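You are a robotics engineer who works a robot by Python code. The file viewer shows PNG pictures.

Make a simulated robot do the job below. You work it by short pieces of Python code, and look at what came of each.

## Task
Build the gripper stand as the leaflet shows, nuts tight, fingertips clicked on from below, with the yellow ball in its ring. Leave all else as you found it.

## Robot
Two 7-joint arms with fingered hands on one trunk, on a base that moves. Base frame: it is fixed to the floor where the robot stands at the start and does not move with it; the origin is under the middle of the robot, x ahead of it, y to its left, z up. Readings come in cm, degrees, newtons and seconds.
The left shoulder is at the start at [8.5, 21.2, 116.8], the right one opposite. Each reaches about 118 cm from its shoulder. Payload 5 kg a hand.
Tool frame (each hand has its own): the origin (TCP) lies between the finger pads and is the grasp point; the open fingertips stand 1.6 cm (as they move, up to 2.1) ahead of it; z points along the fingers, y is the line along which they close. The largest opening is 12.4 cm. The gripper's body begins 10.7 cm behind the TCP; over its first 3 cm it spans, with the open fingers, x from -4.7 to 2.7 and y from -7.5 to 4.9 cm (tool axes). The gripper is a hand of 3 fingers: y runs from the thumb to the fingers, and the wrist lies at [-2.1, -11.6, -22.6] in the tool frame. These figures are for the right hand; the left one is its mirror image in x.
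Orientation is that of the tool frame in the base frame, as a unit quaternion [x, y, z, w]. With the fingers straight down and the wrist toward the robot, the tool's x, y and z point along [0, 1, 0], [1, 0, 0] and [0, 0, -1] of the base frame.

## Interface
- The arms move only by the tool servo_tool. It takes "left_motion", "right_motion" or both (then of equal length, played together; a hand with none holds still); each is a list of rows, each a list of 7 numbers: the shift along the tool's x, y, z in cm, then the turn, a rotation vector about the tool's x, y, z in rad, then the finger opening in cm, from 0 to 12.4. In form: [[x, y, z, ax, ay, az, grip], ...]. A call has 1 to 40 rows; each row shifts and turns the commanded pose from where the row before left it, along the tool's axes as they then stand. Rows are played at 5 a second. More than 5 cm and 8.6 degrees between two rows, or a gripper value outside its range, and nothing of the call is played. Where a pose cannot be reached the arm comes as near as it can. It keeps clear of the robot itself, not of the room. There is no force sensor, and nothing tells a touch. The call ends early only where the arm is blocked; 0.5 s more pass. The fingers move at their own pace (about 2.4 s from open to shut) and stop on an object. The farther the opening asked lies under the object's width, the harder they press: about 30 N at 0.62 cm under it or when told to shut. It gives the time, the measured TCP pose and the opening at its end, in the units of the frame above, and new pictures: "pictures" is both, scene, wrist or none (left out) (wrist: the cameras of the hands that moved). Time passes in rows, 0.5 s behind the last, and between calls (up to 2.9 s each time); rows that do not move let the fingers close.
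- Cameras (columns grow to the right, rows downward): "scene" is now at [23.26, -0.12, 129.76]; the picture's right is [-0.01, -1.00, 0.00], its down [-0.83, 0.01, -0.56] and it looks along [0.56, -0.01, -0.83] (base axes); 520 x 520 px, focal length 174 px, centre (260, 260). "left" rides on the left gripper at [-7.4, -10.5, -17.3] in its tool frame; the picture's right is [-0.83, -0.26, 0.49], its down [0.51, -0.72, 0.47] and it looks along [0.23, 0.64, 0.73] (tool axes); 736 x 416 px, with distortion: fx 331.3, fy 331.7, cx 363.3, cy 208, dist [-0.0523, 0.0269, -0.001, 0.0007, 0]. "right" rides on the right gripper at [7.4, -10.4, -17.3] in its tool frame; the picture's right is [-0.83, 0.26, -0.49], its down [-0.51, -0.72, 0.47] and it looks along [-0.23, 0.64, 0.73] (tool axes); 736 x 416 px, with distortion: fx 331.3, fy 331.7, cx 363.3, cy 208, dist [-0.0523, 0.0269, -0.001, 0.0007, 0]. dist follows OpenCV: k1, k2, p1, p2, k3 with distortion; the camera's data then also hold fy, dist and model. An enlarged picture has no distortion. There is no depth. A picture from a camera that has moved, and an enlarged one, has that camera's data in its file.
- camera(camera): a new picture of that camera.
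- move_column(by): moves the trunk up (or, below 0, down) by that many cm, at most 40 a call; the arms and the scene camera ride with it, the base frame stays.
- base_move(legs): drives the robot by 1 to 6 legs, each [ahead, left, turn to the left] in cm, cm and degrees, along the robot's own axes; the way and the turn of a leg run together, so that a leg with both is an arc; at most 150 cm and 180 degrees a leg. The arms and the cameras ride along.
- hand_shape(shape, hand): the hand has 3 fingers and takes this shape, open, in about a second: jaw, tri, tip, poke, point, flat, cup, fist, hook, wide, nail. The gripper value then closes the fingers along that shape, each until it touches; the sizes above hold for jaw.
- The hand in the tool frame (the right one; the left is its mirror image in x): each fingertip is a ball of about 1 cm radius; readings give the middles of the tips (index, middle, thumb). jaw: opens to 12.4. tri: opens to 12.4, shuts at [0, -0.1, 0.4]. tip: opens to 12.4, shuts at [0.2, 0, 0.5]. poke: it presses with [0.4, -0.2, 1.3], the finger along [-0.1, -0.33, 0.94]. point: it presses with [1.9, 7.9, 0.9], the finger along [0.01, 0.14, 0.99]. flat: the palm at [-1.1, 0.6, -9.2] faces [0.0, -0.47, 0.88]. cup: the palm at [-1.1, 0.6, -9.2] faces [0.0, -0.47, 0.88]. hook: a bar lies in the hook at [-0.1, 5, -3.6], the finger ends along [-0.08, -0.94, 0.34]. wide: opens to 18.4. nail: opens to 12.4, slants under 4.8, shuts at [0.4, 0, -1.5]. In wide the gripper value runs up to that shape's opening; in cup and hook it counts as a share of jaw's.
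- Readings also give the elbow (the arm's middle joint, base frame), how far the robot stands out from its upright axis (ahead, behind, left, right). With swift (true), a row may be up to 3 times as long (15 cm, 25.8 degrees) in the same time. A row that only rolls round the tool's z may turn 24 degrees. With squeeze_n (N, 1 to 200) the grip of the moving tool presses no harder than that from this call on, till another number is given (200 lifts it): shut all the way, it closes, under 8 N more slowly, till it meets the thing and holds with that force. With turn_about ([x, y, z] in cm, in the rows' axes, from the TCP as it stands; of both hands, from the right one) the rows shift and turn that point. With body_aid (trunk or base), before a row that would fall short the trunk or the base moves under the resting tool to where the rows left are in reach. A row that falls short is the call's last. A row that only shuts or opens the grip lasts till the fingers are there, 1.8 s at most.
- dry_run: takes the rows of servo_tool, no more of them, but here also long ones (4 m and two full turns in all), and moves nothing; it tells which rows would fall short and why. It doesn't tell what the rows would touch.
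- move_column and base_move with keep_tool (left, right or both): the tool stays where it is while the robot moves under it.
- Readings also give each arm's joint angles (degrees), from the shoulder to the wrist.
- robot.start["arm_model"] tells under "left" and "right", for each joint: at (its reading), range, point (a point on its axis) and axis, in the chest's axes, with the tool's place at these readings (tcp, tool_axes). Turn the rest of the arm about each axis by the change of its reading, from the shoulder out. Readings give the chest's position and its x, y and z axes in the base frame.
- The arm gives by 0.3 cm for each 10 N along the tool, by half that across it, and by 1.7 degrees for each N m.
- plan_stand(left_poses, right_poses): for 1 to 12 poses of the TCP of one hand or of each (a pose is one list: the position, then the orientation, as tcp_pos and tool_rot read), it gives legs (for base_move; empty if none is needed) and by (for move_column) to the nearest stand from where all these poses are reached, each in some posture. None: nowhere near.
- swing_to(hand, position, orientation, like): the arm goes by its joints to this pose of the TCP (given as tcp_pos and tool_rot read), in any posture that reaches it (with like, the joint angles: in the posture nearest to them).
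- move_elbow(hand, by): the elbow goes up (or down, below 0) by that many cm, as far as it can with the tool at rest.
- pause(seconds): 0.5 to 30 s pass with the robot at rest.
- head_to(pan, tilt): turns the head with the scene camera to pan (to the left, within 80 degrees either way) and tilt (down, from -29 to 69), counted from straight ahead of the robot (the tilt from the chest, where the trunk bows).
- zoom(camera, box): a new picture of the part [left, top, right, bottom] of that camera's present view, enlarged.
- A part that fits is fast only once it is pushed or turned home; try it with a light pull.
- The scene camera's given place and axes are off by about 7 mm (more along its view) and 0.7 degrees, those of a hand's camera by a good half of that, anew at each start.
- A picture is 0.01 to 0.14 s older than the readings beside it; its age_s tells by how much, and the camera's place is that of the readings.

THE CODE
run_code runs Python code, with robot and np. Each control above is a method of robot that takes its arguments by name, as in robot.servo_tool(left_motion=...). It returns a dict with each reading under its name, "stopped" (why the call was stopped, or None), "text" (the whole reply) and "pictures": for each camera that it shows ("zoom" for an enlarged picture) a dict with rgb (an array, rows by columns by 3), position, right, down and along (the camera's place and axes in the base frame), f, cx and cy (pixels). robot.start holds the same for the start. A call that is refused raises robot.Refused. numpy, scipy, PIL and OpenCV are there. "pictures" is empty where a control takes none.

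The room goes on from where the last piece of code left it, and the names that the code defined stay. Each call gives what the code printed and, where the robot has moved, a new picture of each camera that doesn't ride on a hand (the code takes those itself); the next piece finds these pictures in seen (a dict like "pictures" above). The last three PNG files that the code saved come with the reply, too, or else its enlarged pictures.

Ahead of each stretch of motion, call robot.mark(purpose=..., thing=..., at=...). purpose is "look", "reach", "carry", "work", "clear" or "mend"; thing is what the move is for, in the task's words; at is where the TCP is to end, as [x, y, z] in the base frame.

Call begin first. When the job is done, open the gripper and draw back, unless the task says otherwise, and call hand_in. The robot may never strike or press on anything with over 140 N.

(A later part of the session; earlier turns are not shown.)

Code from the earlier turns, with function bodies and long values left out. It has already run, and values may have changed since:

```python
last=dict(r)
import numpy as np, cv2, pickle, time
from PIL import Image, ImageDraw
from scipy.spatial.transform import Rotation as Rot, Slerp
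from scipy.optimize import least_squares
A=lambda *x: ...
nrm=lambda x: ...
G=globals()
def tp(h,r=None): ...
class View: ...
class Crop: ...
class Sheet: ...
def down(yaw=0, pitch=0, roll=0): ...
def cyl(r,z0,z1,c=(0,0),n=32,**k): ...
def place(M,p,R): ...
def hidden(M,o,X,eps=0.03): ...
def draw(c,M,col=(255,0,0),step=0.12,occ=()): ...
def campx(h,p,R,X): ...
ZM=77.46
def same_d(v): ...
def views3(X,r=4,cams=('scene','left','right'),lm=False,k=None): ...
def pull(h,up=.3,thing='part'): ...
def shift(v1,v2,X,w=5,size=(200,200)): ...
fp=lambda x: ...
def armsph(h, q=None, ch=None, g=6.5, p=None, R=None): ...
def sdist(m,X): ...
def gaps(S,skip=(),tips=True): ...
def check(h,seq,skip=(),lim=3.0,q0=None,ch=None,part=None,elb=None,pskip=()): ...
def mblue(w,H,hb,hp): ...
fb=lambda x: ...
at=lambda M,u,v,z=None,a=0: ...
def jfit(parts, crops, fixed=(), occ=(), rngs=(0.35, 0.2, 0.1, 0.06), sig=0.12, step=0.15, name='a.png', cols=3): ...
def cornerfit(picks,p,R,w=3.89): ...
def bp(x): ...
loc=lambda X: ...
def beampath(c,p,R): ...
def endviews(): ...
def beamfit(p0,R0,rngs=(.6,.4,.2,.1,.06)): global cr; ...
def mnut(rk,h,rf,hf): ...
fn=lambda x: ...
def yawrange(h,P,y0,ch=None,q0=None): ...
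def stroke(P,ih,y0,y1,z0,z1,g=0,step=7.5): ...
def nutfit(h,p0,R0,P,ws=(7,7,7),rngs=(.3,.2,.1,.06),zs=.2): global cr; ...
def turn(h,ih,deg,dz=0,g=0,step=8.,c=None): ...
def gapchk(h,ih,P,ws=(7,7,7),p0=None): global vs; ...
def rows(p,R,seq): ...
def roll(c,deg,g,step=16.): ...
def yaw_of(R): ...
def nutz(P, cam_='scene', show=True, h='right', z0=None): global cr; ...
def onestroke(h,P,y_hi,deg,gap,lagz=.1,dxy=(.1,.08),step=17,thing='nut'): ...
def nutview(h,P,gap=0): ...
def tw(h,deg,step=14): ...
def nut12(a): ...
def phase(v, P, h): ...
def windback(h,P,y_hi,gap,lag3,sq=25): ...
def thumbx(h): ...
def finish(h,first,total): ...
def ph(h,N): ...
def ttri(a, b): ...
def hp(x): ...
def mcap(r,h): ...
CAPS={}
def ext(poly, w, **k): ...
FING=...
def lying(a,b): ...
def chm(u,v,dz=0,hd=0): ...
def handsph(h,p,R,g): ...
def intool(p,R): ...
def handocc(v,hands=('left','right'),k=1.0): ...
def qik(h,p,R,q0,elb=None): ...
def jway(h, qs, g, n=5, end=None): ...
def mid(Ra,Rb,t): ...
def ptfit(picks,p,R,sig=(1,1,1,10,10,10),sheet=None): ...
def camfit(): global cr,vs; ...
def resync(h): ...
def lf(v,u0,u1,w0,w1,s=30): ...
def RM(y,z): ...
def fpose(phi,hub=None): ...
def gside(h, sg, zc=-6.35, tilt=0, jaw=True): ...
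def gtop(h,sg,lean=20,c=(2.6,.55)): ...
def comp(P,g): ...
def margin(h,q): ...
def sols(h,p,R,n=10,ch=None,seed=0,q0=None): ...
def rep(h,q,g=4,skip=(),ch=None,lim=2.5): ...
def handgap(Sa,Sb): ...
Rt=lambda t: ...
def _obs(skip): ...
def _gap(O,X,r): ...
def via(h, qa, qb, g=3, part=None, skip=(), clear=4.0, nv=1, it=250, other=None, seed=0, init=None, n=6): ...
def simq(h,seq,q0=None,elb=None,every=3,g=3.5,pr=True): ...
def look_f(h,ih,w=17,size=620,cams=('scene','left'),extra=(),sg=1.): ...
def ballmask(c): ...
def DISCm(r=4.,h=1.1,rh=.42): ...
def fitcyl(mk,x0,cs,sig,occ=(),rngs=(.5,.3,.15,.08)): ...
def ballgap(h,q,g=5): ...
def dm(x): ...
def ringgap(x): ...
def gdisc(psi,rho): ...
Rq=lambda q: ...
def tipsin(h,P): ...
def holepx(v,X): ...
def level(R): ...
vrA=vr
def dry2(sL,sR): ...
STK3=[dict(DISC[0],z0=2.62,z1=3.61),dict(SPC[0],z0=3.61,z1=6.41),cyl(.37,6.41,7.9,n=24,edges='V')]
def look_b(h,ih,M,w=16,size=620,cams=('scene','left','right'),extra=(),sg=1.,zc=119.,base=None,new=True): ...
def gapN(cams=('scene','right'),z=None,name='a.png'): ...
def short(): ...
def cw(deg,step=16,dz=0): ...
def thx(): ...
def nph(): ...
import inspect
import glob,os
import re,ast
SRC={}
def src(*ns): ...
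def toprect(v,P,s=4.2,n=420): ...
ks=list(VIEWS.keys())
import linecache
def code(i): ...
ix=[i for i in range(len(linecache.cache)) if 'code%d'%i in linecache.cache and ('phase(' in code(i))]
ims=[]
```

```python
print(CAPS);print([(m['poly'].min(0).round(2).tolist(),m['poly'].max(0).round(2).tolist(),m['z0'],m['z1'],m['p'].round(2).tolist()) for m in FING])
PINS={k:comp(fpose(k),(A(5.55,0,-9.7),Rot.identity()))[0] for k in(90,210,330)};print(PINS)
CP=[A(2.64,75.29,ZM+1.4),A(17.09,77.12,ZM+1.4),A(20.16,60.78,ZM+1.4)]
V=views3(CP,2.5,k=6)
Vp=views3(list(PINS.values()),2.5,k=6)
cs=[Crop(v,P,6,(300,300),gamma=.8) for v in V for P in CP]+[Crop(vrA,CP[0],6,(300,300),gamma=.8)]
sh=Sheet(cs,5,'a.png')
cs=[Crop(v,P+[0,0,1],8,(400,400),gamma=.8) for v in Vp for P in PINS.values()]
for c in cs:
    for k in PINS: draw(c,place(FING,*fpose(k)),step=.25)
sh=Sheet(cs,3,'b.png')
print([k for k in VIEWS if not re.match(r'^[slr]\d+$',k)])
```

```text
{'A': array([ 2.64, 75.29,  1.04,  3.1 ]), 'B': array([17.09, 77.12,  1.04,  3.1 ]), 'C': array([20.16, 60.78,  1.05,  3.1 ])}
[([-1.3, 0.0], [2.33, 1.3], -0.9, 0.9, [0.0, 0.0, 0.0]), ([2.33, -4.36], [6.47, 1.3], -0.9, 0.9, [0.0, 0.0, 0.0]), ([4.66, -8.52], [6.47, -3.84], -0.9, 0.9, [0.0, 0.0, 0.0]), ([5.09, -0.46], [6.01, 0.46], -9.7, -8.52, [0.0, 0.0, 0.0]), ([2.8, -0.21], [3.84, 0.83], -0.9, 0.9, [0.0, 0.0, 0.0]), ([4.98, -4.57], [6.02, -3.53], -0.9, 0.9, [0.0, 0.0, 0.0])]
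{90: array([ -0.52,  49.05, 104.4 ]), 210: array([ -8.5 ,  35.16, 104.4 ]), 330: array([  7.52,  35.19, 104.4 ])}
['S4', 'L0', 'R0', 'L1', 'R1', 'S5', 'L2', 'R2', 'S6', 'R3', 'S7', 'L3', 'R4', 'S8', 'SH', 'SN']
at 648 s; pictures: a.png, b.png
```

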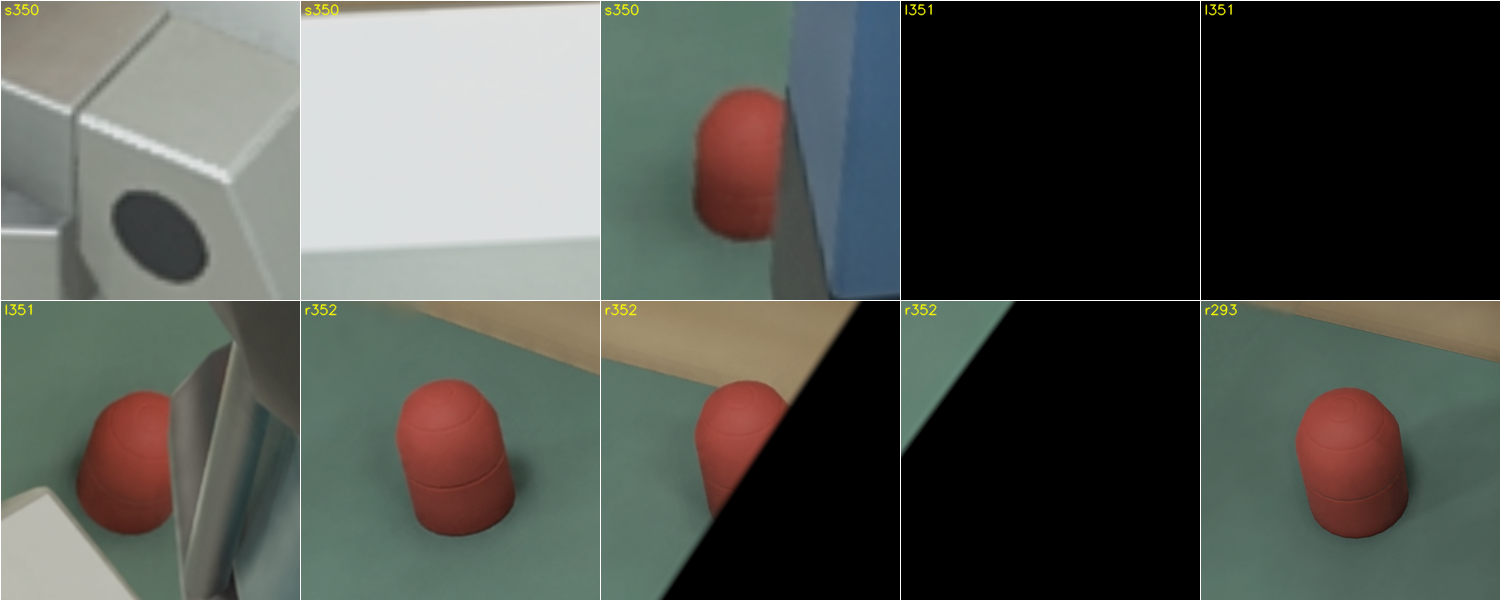

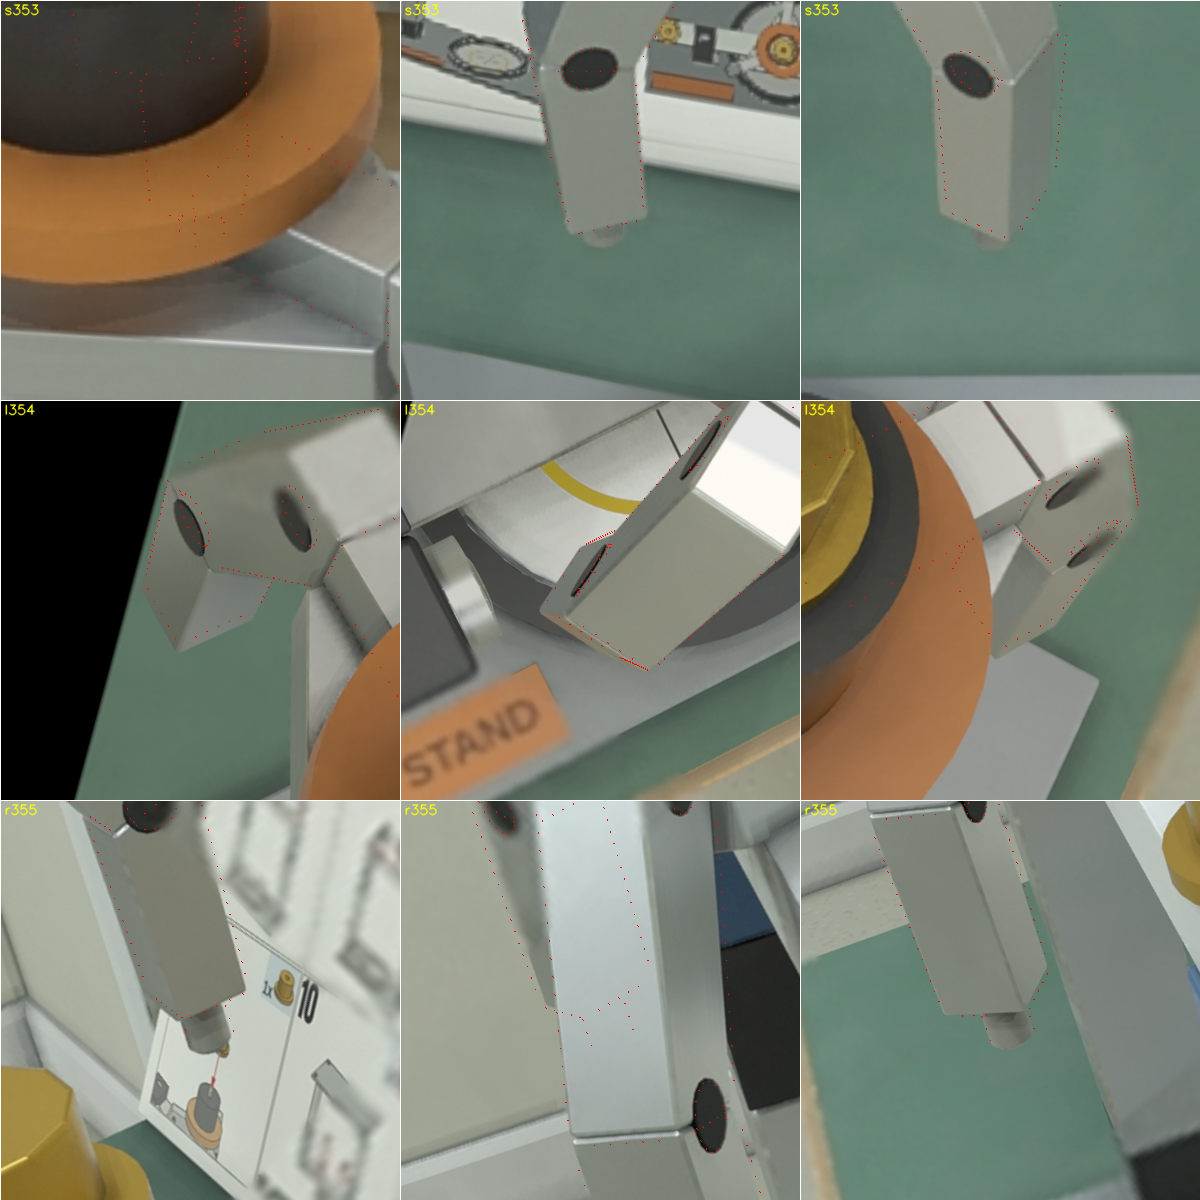

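```python
v=View('right');same_d(v);v.cover([235,150,365,320],6)
c=Crop(v,A(-22,63.5,86),36,(1400,1000),up=(0,0,1),gamma=1);Sheet([c],1,'a.png')
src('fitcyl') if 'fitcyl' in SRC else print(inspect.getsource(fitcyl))
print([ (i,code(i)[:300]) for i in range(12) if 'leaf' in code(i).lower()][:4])
```

```text
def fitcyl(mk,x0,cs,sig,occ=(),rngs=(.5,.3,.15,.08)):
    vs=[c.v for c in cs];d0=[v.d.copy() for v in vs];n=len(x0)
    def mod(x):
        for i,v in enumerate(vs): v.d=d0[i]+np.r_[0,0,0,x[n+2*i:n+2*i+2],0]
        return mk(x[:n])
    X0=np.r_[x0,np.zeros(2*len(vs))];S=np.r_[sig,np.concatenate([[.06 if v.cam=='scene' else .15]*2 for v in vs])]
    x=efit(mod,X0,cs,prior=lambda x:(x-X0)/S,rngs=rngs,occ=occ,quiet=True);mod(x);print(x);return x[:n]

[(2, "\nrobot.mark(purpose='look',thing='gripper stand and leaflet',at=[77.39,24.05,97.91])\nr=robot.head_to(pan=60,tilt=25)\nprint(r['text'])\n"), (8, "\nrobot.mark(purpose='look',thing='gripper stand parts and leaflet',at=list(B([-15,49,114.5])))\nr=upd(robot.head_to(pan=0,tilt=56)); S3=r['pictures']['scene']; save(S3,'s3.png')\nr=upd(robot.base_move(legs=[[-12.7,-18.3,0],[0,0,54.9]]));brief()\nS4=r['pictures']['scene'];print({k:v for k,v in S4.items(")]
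at 648 s; pictures: a.png
```

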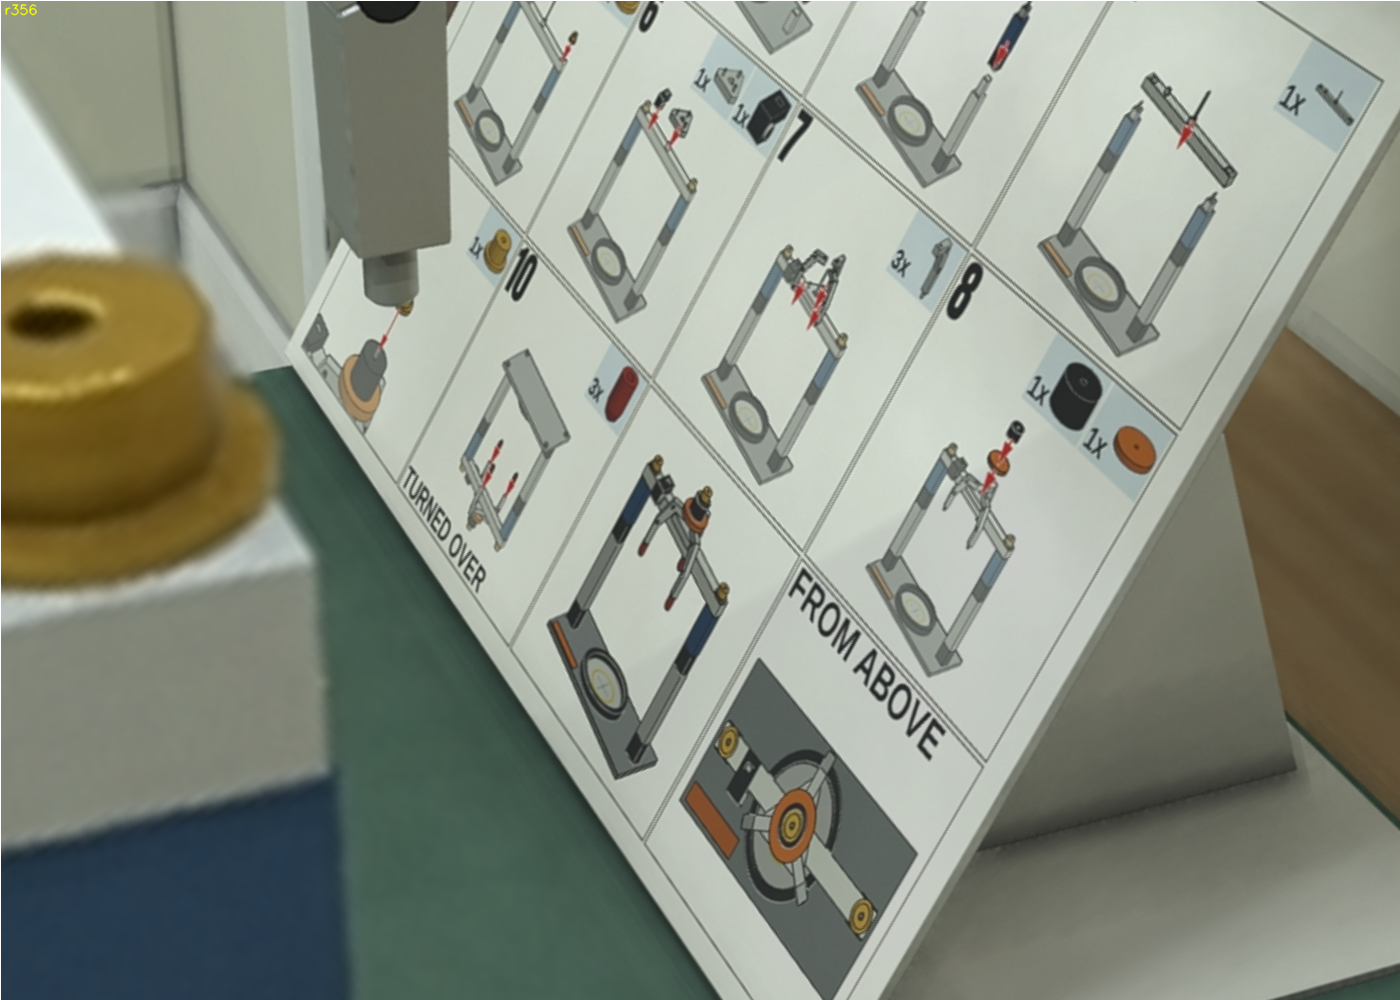

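```python
lib21=r'''
CAPR,CAPH,CAPD=1.04,2.0,1.04
def capsdf(X,r,hc,hd):
    rho=np.hypot(X[...,0],X[...,1]);z=X[...,2]
    a=rho-r;b=-z;low=np.hypot(np.maximum(a,0),np.maximum(b,0))+np.minimum(np.maximum(a,b),0)
    zz=(z-hc)*r/hd;up=(np.hypot(rho,zz)-r)*min(1,hd/r)**.5
    return np.where(z>hc,up,low)
def redmask(img):
    f=cv2.GaussianBlur(img.astype(np.float32),(0,0),.8);return (f[...,0]-.5*(f[...,1]+f[...,2]))/(f.mean(-1)+25)-1.2*np.maximum(f[...,1]-f[...,2]-6,0)/(f.mean(-1)+25)
def cappts(c,P,occ=(),nmax=140):
    m=redmask(c.img);b=(m>.42).astype(np.uint8);n,lab,st,ce=cv2.connectedComponentsWithStats(b)
    if n<2: return None
    q0=c.px(P)[0];sc=c.f/np.linalg.norm(P-c.v.pose()[0]);ok=[i for i in range(1,n) if st[i,4]>.12*sc*sc and np.linalg.norm(ce[i]-q0)<2.2*sc]
    if not ok: return None
    b=np.isin(lab,ok).astype(np.uint8);Q=np.concatenate([k[:,0] for k in cv2.findContours(b,cv2.RETR_EXTERNAL,cv2.CHAIN_APPROX_NONE)[0]]).astype(np.float32)
    Q=Q[::max(1,len(Q)//nmax)];bb=cv2.GaussianBlur(b.astype(np.float32),(0,0),3);S=lambda im,q:cv2.remap(im,q[...,0].astype(np.float32),q[...,1].astype(np.float32),cv2.INTER_LINEAR)
    N=-np.c_[S(cv2.Sobel(bb,cv2.CV_32F,1,0),Q[None])[0],S(cv2.Sobel(bb,cv2.CV_32F,0,1),Q[None])[0]];N/=np.linalg.norm(N,axis=1)[:,None]+1e-9
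    k=max(4,int(.11*sc));ss=np.arange(-k,k+.01,.5);pr=S(cv2.GaussianBlur(c.img.astype(np.float32),(0,0),1.),Q[:,None]+N[:,None]*ss[None,:,None])
    g=np.linalg.norm(pr[:,2:]-pr[:,:-2],axis=2)**3;pos=(g*ss[1:-1]).sum(1)/(g.sum(1)+1e-9);Q=Q+N*pos[:,None]+.5
    ok=(pr[:,-1].sum(1)>12)&(Q>k+2).all(1)&(Q<A(c.size)-k-2).all(1);Q=Q[ok];N=N[ok]
    if len(occ):
        o,R=c.v.pose();D=R.apply(np.c_[c.ton(Q+N*.08*sc),np.ones(len(Q))]);D/=np.linalg.norm(D,axis=1)[:,None]
        Q=Q[~hidden(list(occ),o,o+D*(np.linalg.norm(P-o)+.2))]
    return Q
def capfit(cs,p,R,sig,occ=(),shape=False,name='b.png',cols=3,quiet=False):
    D=[]
    for c in cs:
        Q=cappts(c,p+R.apply([0,0,1.4]),occ)
        if Q is None or len(Q)<8: print('  no cap in',c.v.name);continue
        o,Rc=c.v.pose();d=Rc.apply(np.c_[c.ton(Q),np.ones(len(Q))]);D.append((c,Q,o,d/np.linalg.norm(d,axis=1)[:,None]))
    S=np.r_[sig,[.3]*3 if shape else [1e-4]*3];ts=np.linspace(-3,3,241);M0=A(0,0,1.35)
    def P(x):
        R1=Rot.from_rotvec(np.radians(x[3:6]))*R;return p+R.apply(M0)+x[:3]-R1.apply(M0),R1
    def res(x,raw=False):
        p1,R1=P(x);r=[]
        for c,Q,o,d in D:
            a=R1.inv().apply(o-p1);dd=R1.inv().apply(d);t0=dd@(M0-a)
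            r.append(capsdf(a+dd[:,None]*(t0[:,None]+ts)[...,None],CAPR+x[6],CAPH+x[7],CAPD+x[8]).min(1))
        return r if raw else np.concatenate(r)
    x=np.zeros(9)
    for s_ in(.3,.1,.04,.025):
        def f(x):
            r=res(x);return np.r_[np.sign(r)*s_*np.sqrt(np.log1p((r/s_)**2))/.025,3*x/S]
        sol=least_squares(f,x,x_scale=np.r_[[.1]*3,[3]*3,[.1]*3],diff_step=None,max_nfev=30);x=sol.x
    p1,R1=P(x);inl=[]
    for (c,Q,o,d),r in zip(D,res(x,True)):
        inl.append('%s %d/%d'%(c.v.name,(abs(r)<.04).sum(),len(r)))
        for q,e in zip(Q,r): cv2.circle(c.show,(int(q[0]),int(q[1])),1,(0,255,255) if abs(e)<.04 else (0,0,255),-1)
        draw(c,place([cyl(CAPR+x[6],0,0,solid=False,edges='t'),cyl(.45,0,0,solid=False,edges='t',n=16)],p1,R1),(255,255,0),step=.1)
    sd=3*np.sqrt(np.diag(np.linalg.pinv(sol.jac.T@sol.jac)))
    if not quiet: print('  cap base',p1,'axis',R1.apply([0,0,1]).round(3).tolist(),'moved',x[:3],'sd',sd[:6],inl,*(('shape',A(CAPR,CAPH,CAPD)+x[6:]) if shape else ()))
    if name: G['sh']=Sheet(cs,cols,name)
    return p1,R1
'''
open('lib21.py','w').write(lib21);exec(lib21)
def capviews(P,n=8):
    out=[]
    for k,v in VIEWS.items():
        try:
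            o,R=v.pose();cc=R.inv().apply(P-o)
            if cc[2]<5: continue
            nn=cc[:2]/cc[2];f=0
            for t in v.tiles:
                H,W=t['rgb'].shape[:2];x=t['cx']+t['f']*nn[0];y=t['cy']+t['f']*nn[1];m=t['f']*1.6/cc[2]
                if m<x<W-m and m<y<H-m: f=max(f,t['f'])
            if f: 
                c=Crop(v,P,6,(300,300));a=(redmask(c.img)>.42).sum()/2500
                if a>3: out.append((f/cc[2],a,k))
        except Exception as e: pass
    return sorted(out,reverse=True)[:n]
for k,P in zip('ABC',CP): print(k,[(round(a),round(b,1),c) for a,b,c in capviews(P,14)])
```

```text
A [(76, np.float64(5.2), 'r293'), (27, np.float64(5.5), 'r352'), (24, np.float64(5.0), 'L0'), (24, np.float64(5.5), 'l40'), (23, np.float64(5.3), 'R0'), (19, np.float64(5.6), 'r36'), (18, np.float64(5.6), 'r20'), (17, np.float64(5.4), 'r63'), (17, np.float64(5.4), 'r54'), (17, np.float64(3.2), 'l242'), (10, np.float64(5.2), 's61'), (10, np.float64(5.1), 'S4'), (10, np.float64(5.2), 'S5')]
B [(44, np.float64(4.4), 'R2'), (32, np.float64(5.6), 'R1'), (24, np.float64(5.2), 'L0'), (22, np.float64(5.3), 'R0'), (22, np.float64(5.5), 'l19'), (21, np.float64(5.6), 'r36'), (21, np.float64(5.6), 'r20'), (19, np.float64(5.5), 'r63'), (19, np.float64(5.5), 'r54'), (14, np.float64(5.4), 'l62'), (11, np.float64(3.5), 'SN'), (10, np.float64(5.3), 's61'), (10, np.float64(5.2), 'S4')]
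C [(30, np.float64(5.0), 'L0'), (28, np.float64(4.2), 'l351'), (26, np.float64(5.5), 'r36'), (26, np.float64(5.5), 'r20'), (26, np.float64(4.8), 'R0'), (24, np.float64(5.3), 'r63'), (23, np.float64(5.4), 'r54'), (19, np.float64(5.5), 'l62'), (12, np.float64(5.1), 'SN'), (12, np.float64(4.5), 's197'), (12, np.float64(4.5), 's195'), (12, np.float64(4.5), 's253'), (12, np.float64(4.5), 's266'), (12, np.float64(4.5), 's208')]
at 648 s; pictures: none, as the robot has not moved
```

```python
I=Rot.identity()
cs=[Crop(vrA,CP[0],5,(600,600))]
p,R=capfit(cs,A(2.64,75.29,ZM),I,(1,1,.001,.001,.001,.001),shape=True,name='a.png')
for k,ks in zip('ABC',(['r293','r352','L0','l40','R0','r36','r63','s61','S4'],['R1','L0','R0','l19','r36','r63','l62','s61'],['L0','r36','R0','r63','l62','SN'])):
    P=A(*CAPS[k][:2],ZM);print(k)
    for n in ks:
        c=Crop(n,P+[0,0,1.4],6,(300,300));p,R=capfit([c],P,I,(1,1,.001,.001,.001,.001),name=None,quiet=True);print('   ',n,p[:2],VIEWS[n].pose()[0].round(0))
```

```text
cap base [ 2.72 75.15 77.46] axis [0.0, -0.0, 1.0] moved [ 0.08 -0.14 -0.  ] sd [0.02 0.02 0.   0.   0.   0.  ] ['r293 155/155'] shape [1.03 1.82 1.16]
A
    r293 [ 2.77 75.08] [11. 61. 99.]
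    r352 [ 2.77 75.23] [ 47.  35. 129.]
    L0 [ 2.59 75.15] [ -6.  38. 132.]
    l40 [ 2.54 74.96] [-12.  29. 117.]
    R0 [ 2.73 75.06] [ 21.  30. 131.]
    r36 [ 3.1 74.9] [ 53.  35. 110.]
    r63 [ 3.04 74.98] [ 57.  34. 121.]
    s61 [ 2.64 74.99] [  0.  -5. 148.]
    S4 [ 2.59 74.97] [  0.  -5. 148.]
B
    R1 [17.1  76.76] [ 17.  45. 104.]
    L0 [16.98 76.97] [ -6.  38. 132.]
    R0 [17.11 76.9 ] [ 21.  30. 131.]
    l19 [17.17 76.82] [ 26.  29. 117.]
    r36 [17.43 76.68] [ 53.  35. 110.]
    r63 [17.38 76.8 ] [ 57.  34. 121.]
    l62 [16.73 76.93] [-53.  35. 133.]
    s61 [17.04 76.82] [  0.  -5. 148.]
C
    L0 [20.06 60.71] [ -6.  38. 132.]
    r36 [20.49 60.54] [ 53.  35. 110.]
    R0 [20.18 60.64] [ 21.  30. 131.]
    r63 [20.44 60.63] [ 57.  34. 121.]
    l62 [19.82 60.67] [-53.  35. 133.]
    SN [20.12 60.55] [  7.   7. 147.]
at 648 s; pictures: a.png
```

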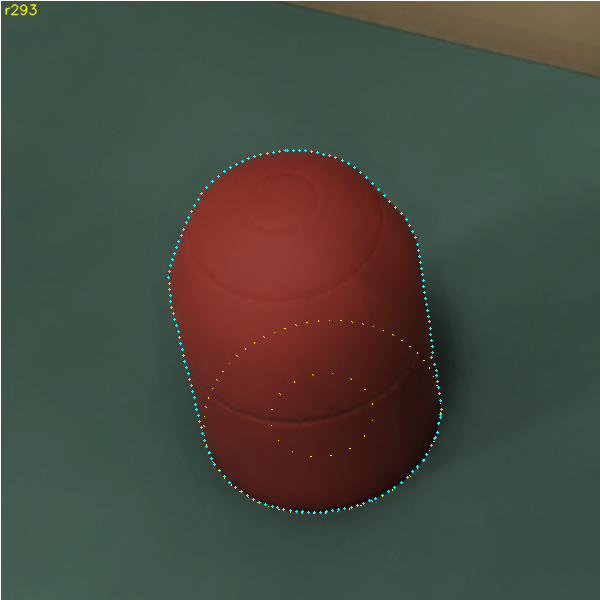

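```python
CAPR,CAPH,CAPD=1.03,1.82,1.16
CPOS={}
for k,ks in zip('ABC',(['r293','r352','L0','l40','R0','r36','r63','s61','S4'],['R1','L0','R0','l19','r36','r63','l62','s61'],['L0','r36','R0','r63','l62','SN'])):
    P=A(*CAPS[k][:2],ZM)
    cs=[Crop(n,P+[0,0,1.4],6,(300,300)) for n in ks]
    # centre ray of each view
    O=[];Dv=[]
    for c in cs:
        p,R=capfit([c],P,I,(1,1,.001,.001,.001,.001),name=None,quiet=True);o=c.v.pose()[0];O.append(o);Dv.append(nrm(p+[0,0,1.4]-o))
    M=sum(np.eye(3)-np.outer(d,d) for d in Dv);b=sum((np.eye(3)-np.outer(d,d))@o for o,d in zip(O,Dv));X=np.linalg.solve(M,b)
    print(k,X-[0,0,1.4],[round(float(np.linalg.norm(np.cross(X-o,d))),2) for o,d in zip(O,Dv)]);CPOS[k]=X-[0,0,1.4]
print(OBST['table'],OBST['shelf'],OBST['ball'][0]['p'] )
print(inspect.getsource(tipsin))
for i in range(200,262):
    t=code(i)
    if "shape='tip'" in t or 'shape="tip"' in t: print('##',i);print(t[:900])
```

```text
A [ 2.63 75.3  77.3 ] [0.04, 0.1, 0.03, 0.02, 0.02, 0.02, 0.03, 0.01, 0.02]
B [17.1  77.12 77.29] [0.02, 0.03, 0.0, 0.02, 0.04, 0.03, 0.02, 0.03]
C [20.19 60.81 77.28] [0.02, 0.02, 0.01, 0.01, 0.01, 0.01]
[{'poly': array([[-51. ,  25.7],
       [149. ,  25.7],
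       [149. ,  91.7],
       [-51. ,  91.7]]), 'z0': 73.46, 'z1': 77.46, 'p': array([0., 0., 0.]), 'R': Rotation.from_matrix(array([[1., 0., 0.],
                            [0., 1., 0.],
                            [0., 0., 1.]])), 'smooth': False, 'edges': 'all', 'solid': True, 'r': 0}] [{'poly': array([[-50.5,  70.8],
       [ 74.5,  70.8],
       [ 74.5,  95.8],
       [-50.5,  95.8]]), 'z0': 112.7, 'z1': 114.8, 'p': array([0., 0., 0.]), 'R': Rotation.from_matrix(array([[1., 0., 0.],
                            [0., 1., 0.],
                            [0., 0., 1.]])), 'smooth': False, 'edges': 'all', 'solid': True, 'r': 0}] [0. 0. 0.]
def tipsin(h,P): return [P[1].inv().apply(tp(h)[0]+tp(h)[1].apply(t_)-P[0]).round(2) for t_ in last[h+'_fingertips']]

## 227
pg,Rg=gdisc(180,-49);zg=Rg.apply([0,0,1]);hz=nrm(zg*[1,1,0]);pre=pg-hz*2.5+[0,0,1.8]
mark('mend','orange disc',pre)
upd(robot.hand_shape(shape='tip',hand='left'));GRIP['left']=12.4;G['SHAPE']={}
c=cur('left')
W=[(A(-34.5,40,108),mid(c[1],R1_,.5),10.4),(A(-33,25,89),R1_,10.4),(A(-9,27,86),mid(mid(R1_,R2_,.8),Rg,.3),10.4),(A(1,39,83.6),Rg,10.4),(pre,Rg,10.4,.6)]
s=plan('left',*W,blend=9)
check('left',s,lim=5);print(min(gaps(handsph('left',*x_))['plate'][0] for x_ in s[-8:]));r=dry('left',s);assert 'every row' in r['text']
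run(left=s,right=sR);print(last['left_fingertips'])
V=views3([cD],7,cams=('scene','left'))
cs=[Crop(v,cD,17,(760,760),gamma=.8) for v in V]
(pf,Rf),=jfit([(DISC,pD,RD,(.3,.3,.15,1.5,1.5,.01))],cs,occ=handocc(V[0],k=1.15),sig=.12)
at 648 s; pictures: none, as the robot has not moved
```

```python
PT=A(.12,0,.43)
def hv(a): return A(-np.sin(np.radians(a)),np.cos(np.radians(a)),0)
def Rcap(hd,el,xup):
    h=hv(hd);z=h*np.cos(np.radians(el))+A(0,0,np.sin(np.radians(el)));y=hv(hd-90) if xup else hv(hd+90);return RM(y,z)
def gpick(k,hd,xup=False,el=35,zp=1.3):
    R=Rcap(hd,-el,xup);return A(*CPOS[k][:2],ZM+zp)-R.apply(PT),R
def gput(k,hd,xup=True,el=35,zp=1.3,below=0.):
    R=Rcap(hd,el,xup);return PINS[k]+[0,0,1.18-zp-below]-R.apply(PT),R
G['SHAPE']={'right':'tip'}
print('now',rep('right',A(last['right_joint angles'])))
for k in 'CBA':
    for xup,hds in((False,(10,30,45,60)),(True,(50,70,85))):
        for hd in hds:
            p,R=gpick(k,hd,xup)
            for q in sols('right',p,R,8): print(k,'xup' if xup else 'xdn',hd,rep('right',q,3,skip=('cap'+k,)+(('capC',) if k!='C' else ())+(('capB',) if k=='A' else ()),lim=4))
```

```text
now J [54, 58, -19, 107, 115, -64, -42] m 37 elb [ 68.   6. 114.] | 
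C xdn 10 J [50, 42, -54, 90, -92, 24, 71] m 54 elb [ 58.   9. 103.] | table 1.3(thumb), ball 1.4(fore)
C xdn 10 J [80, 47, -100, 90, 8, 4, -8] m 47 elb [ 61.  18. 116.] | table 1.3(thumb), ball 2.6(fore)
C xdn 30 J [48, 35, -40, 79, -76, 52, 40] m 58 elb [ 54.  10. 100.] | ball -1.7(fore), table 1.3(thumb)
C xdn 30 J [87, 44, -109, 79, -4, 29, 0] m 38 elb [ 59.  21. 119.] | table 1.3(thumb), ball 1.7(fore)
C xdn 45 J [54, 32, -42, 68, -71, 69, 27] m 46 elb [ 52.  14. 101.] | ball -2.3(fore), table 1.3(thumb)
C xdn 45 J [85, 40, -104, 68, -16, 49, 3] m 43 elb [ 57.  23. 118.] | table 1.3(thumb), ball 1.8(fore)
C xdn 45 J [51, 29, -34, 68, 103, -73, -152] m 20 elb [50. 14. 99.] | ball -2.1(fore), table 1.3(thumb)
C xdn 60 J [64, 30, -51, 54, -64, 83, 14] m 32 elb [ 50.  20. 105.] | ball 0.0(fore), table 1.3(thumb)
C xdn 60 J [59, 25, -36, 54, 103, -89, -164] m 7 elb [ 47.  19. 102.] | ball 0.1(fore), table 1.3(thumb)
C xup 50 J [34, 33, -39, 96, -8, -38, 118] m 48 elb [52.  2. 94.] | postR 0.3(camera), blueR 0.8(camera), table 1.1(thumb), plate 3.4(thumb)
C xup 50 J [98, 36, -135, 96, -17, -53, -161] m 10 elb [ 54.  27. 124.] | postR 0.3(camera), blueR 0.8(camera), table 1.1(thumb), plate 3.4(thumb)
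C xup 50 J [68, 45, -90, 96, 163, 45, -15] m 1 elb [ 60.  15. 110.] | postR 0.3(camera), blueR 0.8(camera), table 1.1(thumb), plate 3.4(thumb)
C xup 50 J [22, 4, -4, 96, 8, -38, 63] m 27 elb [31. -5. 86.] | postR 0.3(camera), blueR 0.8(camera), table 1.1(thumb), plate 3.4(thumb)
C xup 70 J [51, 45, -62, 89, 11, -17, 113] m 54 elb [ 60.   9. 104.] | ball 0.3(fore), table 1.1(thumb)
C xup 70 J [85, 46, -113, 89, 143, 24, 10] m 21 elb [ 60.  20. 118.] | table 1.1(thumb), ball 1.3(fore)
C xup 70 J [96, 41, -130, 89, -43, -30, -154] m 17 elb [ 58.  24. 123.] | table 1.1(thumb), ball 2.6(fore)
C xup 70 J [105, -20, 147, 89, 160, 72, 101] m 0 elb [ 14.  33. 128.] | beam -2.3(fore), blueR -1.5(fore), postR 0.8(fore), table 1.1(thumb)
C xup 85 J [73, 47, -91, 81, 18, 3, 116] m 55 elb [ 61.  16. 113.] | ball -2.3(fore), table 1.1(thumb)
C xup 85 J [41, 34, -35, 81, 80, -29, 23] m 57 elb [54.  6. 97.] | ball -2.1(fore), table 1.1(thumb)
C xup 85 J [51, 42, -55, 81, -90, 17, -155] m 17 elb [ 58.  10. 103.] | ball -2.7(fore), table 1.1(thumb)
C xup 85 J [101, -18, 140, 81, 148, 79, 104] m 5 elb [ 16.  33. 125.] | beam -1.7(fore), blueR -0.4(fore), table 1.1(thumb), postR 3.8(fore)
B xdn 10 J [62, 24, -50, 57, -79, 35, 50] m 46 elb [ 45.  21. 103.] | table 1.3(thumb)
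B xdn 10 J [88, 28, -109, 57, 11, 19, 2] m 37 elb [ 48.  28. 118.] | table 1.3(thumb)
B xdn 30 J [69, 17, -43, 36, -71, 61, 23] m 34 elb [ 40.  25. 106.] | table 1.3(thumb)
B xdn 30 J [85, 22, -102, 36, -9, 50, 7] m 34 elb [ 43.  29. 115.] | table 1.3(thumb)
B xup 50 J [53, 22, -46, 68, -2, -29, 115] m 44 elb [44. 16. 98.] | table 1.1(thumb), postR 3.3(fore)
B xup 50 J [97, 22, -134, 68, -11, -36, -158] m 12 elb [ 44.  31. 122.] | table 1.1(thumb)
B xup 70 J [74, 30, -84, 58, 27, -4, 112] m 53 elb [ 49.  23. 109.] | table 1.1(thumb)
B xup 70 J [55, 20, -37, 58, 60, -22, 40] m 43 elb [43. 17. 98.] | table 1.1(thumb)
B xup 70 J [84, 29, -106, 58, 123, 8, 33] m 40 elb [ 49.  27. 115.] | table 1.1(thumb)
B xup 70 J [88, 28, -116, 58, -62, -12, -135] m 31 elb [ 48.  28. 117.] | table 1.1(thumb)
B xup 70 J [97, -17, 138, 58, 157, 53, 116] m 5 elb [ 17.  33. 122.] | beam -4.0(fore), blueR -2.9(fore), table 1.1(thumb), postR 2.7(fore)
B xup 85 J [84, 25, -106, 44, 15, 20, 134] m 37 elb [ 46.  28. 114.] | table 1.1(thumb)
B xup 85 J [59, 15, -26, 44, 86, -38, -2] m 37 elb [ 39.  21. 100.] | table 1.1(thumb)
B xup 85 J [92, -11, 131, 44, 145, 60, 124] m 11 elb [ 22.  32. 118.] | beam -0.9(fore), blueR 0.1(fore), table 1.1(thumb)
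A xdn 10 J [67, 18, -65, 60, -88, 23, 67] m 41 elb [ 40.  24. 104.] | postR -0.1(fore), blueR -0.1(fore), table 1.3(thumb)
A xdn 10 J [89, 19, -110, 60, 25, 8, -9] m 36 elb [ 41.  31. 117.] | table 1.3(thumb), blueR 2.0(fore), postR 3.1(fore)
A xdn 10 J [83, 21, -98, 60, -30, 8, 36] m 43 elb [ 42.  29. 113.] | table 1.3(thumb), blueR 1.7(fore), postR 2.4(fore)
A xdn 30 J [68, 12, -50, 44, -74, 50, 32] m 34 elb [ 35.  25. 104.] | table 1.3(thumb), blueR 3.4(fore), postR 3.4(fore)
A xdn 30 J [87, 16, -106, 44, -6, 37, 10] m 38 elb [ 38.  31. 115.] | table 1.3(thumb)
A xdn 30 J [66, 10, -44, 44, 100, -53, -147] m 25 elb [ 34.  25. 103.] | table 1.3(thumb), postR 2.8(fore), blueR 2.8(fore)
A xup 50 J [52, 10, -45, 67, -14, -36, 119] m 33 elb [34. 16. 95.] | postR -7.8(fore), blueR -1.3(fore), table 1.1(thumb)
A xup 50 J [97, 10, -136, 67, 1, -43, -161] m 10 elb [ 34.  34. 122.] | blueR -3.1(fore), postR -2.3(fore), beam -0.7(fore), table 1.1(thumb)
A xup 70 J [66, 20, -70, 61, 15, -16, 111] m 43 elb [ 42.  23. 104.] | postR -0.2(fore), blueR 0.2(fore), table 1.1(thumb)
A xup 70 J [91, 18, -121, 61, 152, 20, 18] m 11 elb [ 40.  31. 118.] | blueR 1.0(fore), table 1.1(thumb), postR 1.6(fore)
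A xup 70 J [95, 15, -131, 61, -31, -22, -149] m 16 elb [ 38.  33. 120.] | blueR 0.8(fore), table 1.1(thumb), postR 1.8(fore)
A xup 85 J [83, 19, -104, 50, 27, 7, 122] m 41 elb [ 41.  29. 113.] | table 1.1(thumb)
A xup 85 J [58, 10, -36, 50, 74, -29, 16] m 33 elb [35. 21. 99.] | postR 0.4(fore), table 1.1(thumb), blueR 1.6(fore)
A xup 85 J [65, 16, -58, 50, -89, 20, -161] m 10 elb [ 39.  23. 103.] | table 1.1(thumb), postR 2.3(fore), blueR 2.7(fore)
A xup 85 J [95, -22, 137, 50, 149, 53, 119] m 1 elb [ 13.  31. 121.] | beam -5.5(fore), blueR -3.0(fore), table 1.1(thumb), postR 1.3(fore), f330 2.1(fore), hub 4.0(fore)
at 648 s; pictures: none, as the robot has not moved
```

```python
for k in (90,210,330):
    for xup,hds in((True,(-10,15,35,55,75)),(False,(0,30,70,90))):
        for hd in hds:
            p,R=gput(k,hd,xup,below=3)
            for q in sols('right',p,R,6): print(k,'xup' if xup else 'xdn',hd,rep('right',q,2,skip=('f%d'%k,),lim=4),'cam',(p+R.apply([7.4,-10.4,-17.3])).round(0))
```

```text
.6(wrist) cam [ 9. 30. 97.]
90 xup 55 J [42, 24, -67, 97, 86, 58, 48] m 46 elb [45.  7. 93.] | plate 0.9(wrist), table 2.6(wrist) cam [ 9. 30. 97.]
90 xup 75 J [23, 11, -31, 96, 11, 23, 115] m 34 elb [36. -5. 86.] | postR -0.6(wrist), blueR 2.3(camera), table 2.5(fore), plate 2.5(fore) cam [15. 34. 97.]
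90 xup 75 J [68, 32, -98, 96, -88, -64, -110] m 48 elb [ 51.  20. 106.] | postR -0.5(wrist), plate 1.8(wrist), blueR 2.3(camera), table 3.0(wrist) cam [15. 34. 97.]
90 xup 75 J [52, 31, -76, 96, 79, 49, 72] m 48 elb [50. 12. 98.] | postR -0.5(wrist), plate 1.8(wrist), blueR 2.3(camera), table 3.0(wrist) cam [15. 34. 97.]
90 xdn 0 J [54, 33, -80, 104, -102, -45, 25] m 39 elb [51. 13. 99.] | plate 1.6(camera), postR 2.9(camera), table 3.7(camera) cam [10. 39. 85.]
90 xdn 0 J [24, 17, -40, 104, 16, 19, -111] m 39 elb [40. -5. 87.] | plate 1.6(camera), postR 2.9(camera), table 3.7(camera) cam [10. 39. 85.]
90 xdn 0 J [15, 2, -23, 104, -46, 24, -60] m 24 elb [ 28. -12.  85.] | plate 1.6(camera), postR 2.9(camera), table 3.7(camera) cam [10. 39. 85.]
90 xdn 0 J [13, -2, -20, 104, 125, -28, 126] m 20 elb [ 25. -13.  85.] | plate 1.6(camera), postR 2.9(camera), table 3.7(camera) cam [10. 39. 85.]
90 xdn 30 J [23, 7, -18, 97, -55, 54, -31] m 29 elb [33. -5. 86.] | postR -3.9(wrist), blueR 1.4(wrist), plate 2.5(camera), table 3.7(camera) cam [14. 45. 85.]
90 xdn 30 J [79, 37, -107, 97, -122, -56, 69] m 40 elb [ 54.  22. 113.] | postR -4.9(wrist), blueR 1.9(fore), plate 2.5(camera), table 3.7(camera) cam [14. 45. 85.]
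90 xdn 30 J [47, 35, -63, 97, 14, 39, -81] m 47 elb [53.  9. 98.] | postR -4.5(wrist), blueR 2.0(palm), plate 2.5(camera), table 3.7(camera) cam [14. 45. 85.]
90 xdn 30 J [25, 12, -23, 97, 132, -50, 145] m 26 elb [37. -3. 86.] | postR -4.0(wrist), blueR 1.4(wrist), plate 2.5(camera), table 3.7(camera) cam [14. 45. 85.]
90 xdn 70 J [46, 16, -34, 72, -35, 88, -24] m 26 elb [40. 12. 93.] | postR -0.1(fore), blueR 2.7(fore), table 3.7(camera) cam [13. 55. 85.]
90 xdn 70 J [46, 15, -33, 72, 144, -88, 156] m 15 elb [39. 12. 93.] | postR -0.2(fore), blueR 2.6(fore), table 3.7(camera) cam [13. 55. 85.]
90 xdn 90 J [65, 17, -62, 54, -15, 106, -30] m 8 elb [ 39.  23. 103.] | postR 0.9(fore), blueR 1.4(fore), capC 3.4(wrist), table 3.7(camera) cam [10. 59. 85.]
90 xdn 90 J [59, 12, -43, 54, 151, -109, 158] m 5 elb [36. 20. 99.] | postR -0.7(fore), blueR 0.6(fore), capC 3.4(wrist), table 3.7(camera) cam [10. 59. 85.]
210 xup -10 J [21, -17, -50, 77, 54, 101, 14] m 6 elb [12. -7. 88.] |  cam [-22.  19.  97.]
210 xup -10 J [18, -19, -46, 77, -131, -98, -163] m 3 elb [ 10. -10.  89.] |  cam [-22.  19.  97.]
210 xup 15 J [16, -6, -53, 91, 59, 79, 22] m 16 elb [ 20. -11.  86.] |  cam [-14.  14.  97.]
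210 xup 15 J [15, -7, -51, 91, -124, -77, -157] m 15 elb [ 19. -13.  86.] |  cam [-14.  14.  97.]
210 xup 35 J [7, -5, -44, 100, 49, 52, 39] m 18 elb [ 22. -18.  86.] |  cam [-6. 14. 97.]
210 xup 35 J [28, 10, -68, 100, -103, -76, -155] m 16 elb [33. -2. 86.] |  cam [-6. 14. 97.]
210 xup 55 J [0, -8, -30, 105, 13, 27, 81] m 14 elb [ 20. -24.  87.] |  cam [ 1. 16. 97.]
210 xup 55 J [49, 22, -90, 105, -88, -79, -145] m 27 elb [43. 11. 94.] |  cam [ 1. 16. 97.]
210 xup 55 J [32, 19, -71, 105, 80, 62, 37] m 38 elb [41.  0. 88.] |  cam [ 1. 16. 97.]
210 xup 75 J [8, 4, -33, 106, -1, 21, 112] m 26 elb [ 30. -18.  85.] |  cam [ 7. 20. 97.]
210 xup 75 J [59, 28, -99, 106, -89, -69, -127] m 37 elb [ 48.  16. 100.] |  cam [ 7. 20. 97.]
210 xup 75 J [41, 27, -77, 106, 79, 51, 54] m 37 elb [47.  6. 93.] |  cam [ 7. 20. 97.]
210 xdn 0 J [50, 27, -90, 113, -96, -53, 5] m 31 elb [47. 11. 95.] | table 3.9(camera) cam [ 2. 25. 85.]
210 xdn 0 J [9, 9, -43, 113, 3, 17, -116] m 31 elb [ 33. -17.  85.] | table 3.9(camera) cam [ 2. 25. 85.]
210 xdn 0 J [-2, -6, -29, 113, 125, -26, 114] m 17 elb [ 22. -25.  87.] | table 3.9(camera) cam [ 2. 25. 85.]
210 xdn 30 J [10, 6, -27, 110, -60, 45, -35] m 29 elb [ 32. -16.  85.] | plate 1.5(camera), table 3.7(camera) cam [ 6. 31. 85.]
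210 xdn 30 J [70, 34, -106, 110, -115, -49, 47] m 33 elb [ 52.  20. 107.] | plate 1.5(camera), table 3.7(camera) cam [ 6. 31. 85.]
210 xdn 30 J [35, 31, -63, 110, 12, 28, -93] m 33 elb [50.  2. 93.] | plate 1.5(camera), table 3.7(camera) cam [ 6. 31. 85.]
210 xdn 30 J [13, 12, -32, 110, 129, -39, 139] m 32 elb [ 36. -13.  86.] | plate 1.5(camera), table 3.7(camera) cam [ 6. 31. 85.]
210 xdn 70 J [31, 13, -32, 93, -45, 78, -21] m 35 elb [37.  1. 88.] | postR -3.3(wrist), plate 1.0(camera), blueR 1.5(wrist), table 3.7(camera) cam [ 5. 41. 85.]
210 xdn 70 J [35, 18, -41, 93, 143, -73, 153] m 18 elb [41.  4. 90.] | postR -3.2(wrist), plate 1.0(camera), blueR 1.5(wrist), table 3.7(camera) cam [ 5. 41. 85.]
210 xdn 90 J [48, 17, -50, 80, -29, 91, -24] m 24 elb [40. 13. 94.] | postR -6.7(fore), blueR -0.2(fore), plate 1.0(camera), table 3.7(camera) cam [ 2. 46. 85.]
210 xdn 90 J [47, 16, -49, 80, 150, -91, 157] m 14 elb [39. 12. 93.] | postR -6.7(fore), blueR -0.1(fore), plate 1.0(camera), table 3.7(camera) cam [ 2. 46. 85.]
330 xup -10 J [12, -6, -40, 96, 55, 89, 17] m 17 elb [ 21. -14.  85.] |  cam [-6. 19. 97.]
330 xup -10 J [8, -11, -34, 96, -131, -83, -159] m 12 elb [ 17. -17.  86.] |  cam [-6. 19. 97.]
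330 xup 15 J [3, 0, -36, 107, 54, 62, 32] m 22 elb [ 26. -21.  86.] |  cam [ 2. 14. 97.]
330 xup 15 J [10, 7, -44, 107, -117, -71, -154] m 17 elb [ 32. -16.  85.] |  cam [ 2. 14. 97.]
330 xup 35 J [-5, -5, -22, 112, 31, 35, 63] m 18 elb [ 23. -28.  88.] | postR 3.6(mid), blueR 3.7(mid) cam [10. 14. 97.]
330 xup 35 J [32, 30, -71, 112, -95, -81, -150] m 21 elb [49. -1. 91.] | postR 3.6(mid), blueR 3.7(mid) cam [10. 14. 97.]
330 xup 55 J [-4, 1, -18, 114, 3, 24, 103] m 23 elb [ 28. -27.  87.] | postR 2.4(mid), blueR 2.6(mid) cam [17. 16. 97.]
330 xup 55 J [48, 40, -89, 114, -90, -78, -135] m 29 elb [ 57.   7. 100.] | postR 2.4(mid), blueR 2.6(mid) cam [17. 16. 97.]
330 xup 55 J [32, 38, -70, 114, 82, 65, 46] m 29 elb [55. -1. 95.] | postR 2.4(mid), blueR 2.6(mid) cam [17. 16. 97.]
330 xup 75 J [6, 21, -27, 113, 11, 25, 115] m 31 elb [ 44. -19.  88.] | postR 0.4(palm), blueR 1.1(finger) cam [23. 20. 97.]
330 xup 75 J [57, 46, -96, 113, -97, -66, -115] m 31 elb [ 60.  10. 105.] | postR 0.4(palm), blueR 1.1(finger) cam [23. 20. 97.]
330 xup 75 J [43, 46, -79, 113, 76, 56, 68] m 31 elb [ 60.   3. 101.] | postR 0.4(palm), blueR 1.1(finger) cam [23. 20. 97.]
330 xdn 0 J [39, 46, -77, 121, -110, -47, 23] m 23 elb [ 60.   1. 100.] | table 3.9(camera) cam [18. 25. 85.]
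330 xdn 0 J [7, 28, -36, 121, 17, 23, -115] m 23 elb [ 49. -18.  90.] | table 3.9(camera) cam [18. 25. 85.]
330 xdn 0 J [-4, 6, -16, 121, -49, 31, -56] m 23 elb [ 32. -27.  87.] | table 3.9(camera) cam [18. 25. 85.]
330 xdn 0 J [-5, 3, -14, 121, 126, -33, 127] m 23 elb [ 30. -28.  87.] | table 3.9(camera) cam [18. 25. 85.]
330 xdn 30 J [5, 10, -9, 114, -56, 59, -28] m 29 elb [ 36. -20.  86.] | plate 2.7(camera), table 3.7(camera) cam [22. 31. 85.]
330 xdn 30 J [72, 52, -108, 114, -128, -56, 62] m 29 elb [ 64.  13. 113.] | plate 2.7(camera), table 3.7(camera) cam [22. 31. 85.]
330 xdn 30 J [33, 49, -59, 114, 16, 41, -89] m 29 elb [ 62.  -2. 101.] | plate 2.7(camera), table 3.7(camera) cam [22. 31. 85.]
330 xdn 30 J [7, 20, -16, 114, 135, -52, 144] m 27 elb [ 43. -18.  88.] | plate 2.7(camera), table 3.7(camera) cam [22. 31. 85.]
330 xdn 70 J [28, 26, -26, 95, -35, 86, -21] m 28 elb [48. -2. 90.] | postR -1.7(camera), blueR 0.5(thumb), plate 2.5(camera), table 3.7(camera) cam [21. 41. 85.]
330 xdn 70 J [30, 30, -31, 95, 149, -83, 155] m 14 elb [50. -0. 92.] | postR -1.7(camera), blueR 0.5(thumb), plate 2.5(camera), table 3.7(camera) cam [21. 41. 85.]
330 xdn 90 J [47, 32, -51, 84, -20, 99, -26] m 16 elb [52. 10. 98.] | postR -3.1(palm), blueR -0.0(thumb), plate 2.5(camera), table 3.7(camera) cam [18. 46. 85.]
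330 xdn 90 J [45, 30, -45, 84, 157, -100, 157] m 7 elb [50.  9. 96.] | postR -3.1(palm), blueR -0.0(thumb), plate 2.5(camera), table 3.7(camera) cam [18. 46. 85.]
at 648 s; pictures: none, as the robot has not moved
```

```python
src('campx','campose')
print([ (m['poly'].max(0).round(2).tolist(),m['z0'],m['z1']) for m in STK3])
STAND=sum([OBST[k] for k in('beam','hub','f210','f330','disc') if k in OBST],[]);print(list(OBST.keys()))
def lview(p,R,X,g=0):
    o=p+R.apply([-7.4,-10.5,-17.3]);S=handsph('left',p,R,g);d=nrm(X-o)
    hs=min(np.linalg.norm(np.cross(c-o,d))-r for c,r,n in S if n!='camera' and (c-o)@d>3)
    Y=o+np.linspace(.2,.9,60)[:,None]*(X-o);st=np.min([sdist(m,Y) for m in STAND])
    return 'px %s hand %.1f stand %.1f head %.0f el %.0f'%(np.round(campx('left',p,R,X)).ravel(),hs,st,np.degrees(np.arctan2(-d[0],d[1])),np.degrees(np.arcsin(d[2])))
for yaw in(-80,-95,-110,-125):
    for pit,rol in((0,0),(15,0),(0,15),(0,-15),(15,-15),(15,15)):
        R=down(yaw,pit,rol);p=A(-.5,46.3,118.8)
        print(yaw,pit,rol,lview(p,R,PINS[90]+[0,0,-1]))
```

```text
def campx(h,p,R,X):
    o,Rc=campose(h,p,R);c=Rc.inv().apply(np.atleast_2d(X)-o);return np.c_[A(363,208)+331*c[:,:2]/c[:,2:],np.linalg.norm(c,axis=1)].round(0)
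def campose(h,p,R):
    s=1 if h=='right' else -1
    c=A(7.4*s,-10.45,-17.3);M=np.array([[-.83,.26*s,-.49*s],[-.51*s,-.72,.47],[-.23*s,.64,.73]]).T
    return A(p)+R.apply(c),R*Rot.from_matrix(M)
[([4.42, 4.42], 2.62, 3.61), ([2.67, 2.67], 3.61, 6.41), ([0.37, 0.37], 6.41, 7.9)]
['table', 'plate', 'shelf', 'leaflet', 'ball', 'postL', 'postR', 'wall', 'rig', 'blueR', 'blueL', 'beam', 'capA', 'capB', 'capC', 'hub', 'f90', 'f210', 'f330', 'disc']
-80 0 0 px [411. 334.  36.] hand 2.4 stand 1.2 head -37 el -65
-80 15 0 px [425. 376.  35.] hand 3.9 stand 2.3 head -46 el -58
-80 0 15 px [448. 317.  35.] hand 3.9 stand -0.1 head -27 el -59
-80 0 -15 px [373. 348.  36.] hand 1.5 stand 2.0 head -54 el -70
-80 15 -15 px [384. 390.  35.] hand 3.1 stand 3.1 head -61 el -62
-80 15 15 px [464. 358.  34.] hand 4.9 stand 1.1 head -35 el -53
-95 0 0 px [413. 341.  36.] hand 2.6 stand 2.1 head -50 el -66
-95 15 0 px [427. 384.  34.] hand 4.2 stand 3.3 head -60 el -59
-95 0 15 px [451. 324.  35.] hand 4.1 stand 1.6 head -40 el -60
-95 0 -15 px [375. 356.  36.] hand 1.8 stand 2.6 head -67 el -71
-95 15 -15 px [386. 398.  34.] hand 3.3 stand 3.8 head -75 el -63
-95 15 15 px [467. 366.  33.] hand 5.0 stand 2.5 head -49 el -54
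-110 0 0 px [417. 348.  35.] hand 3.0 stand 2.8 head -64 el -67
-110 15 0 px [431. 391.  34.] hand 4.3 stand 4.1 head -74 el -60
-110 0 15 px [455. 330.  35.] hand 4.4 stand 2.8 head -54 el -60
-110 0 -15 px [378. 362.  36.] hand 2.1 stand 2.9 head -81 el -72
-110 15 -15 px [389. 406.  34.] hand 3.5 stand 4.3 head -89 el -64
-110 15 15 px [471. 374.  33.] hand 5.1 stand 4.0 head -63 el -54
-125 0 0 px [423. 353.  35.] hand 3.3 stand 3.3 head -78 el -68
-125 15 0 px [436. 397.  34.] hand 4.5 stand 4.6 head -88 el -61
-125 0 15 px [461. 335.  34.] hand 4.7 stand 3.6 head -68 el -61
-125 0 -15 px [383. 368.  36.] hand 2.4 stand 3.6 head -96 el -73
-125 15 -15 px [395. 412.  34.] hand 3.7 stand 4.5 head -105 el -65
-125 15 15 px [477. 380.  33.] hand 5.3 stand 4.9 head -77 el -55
at 648 s; pictures: none, as the robot has not moved
```

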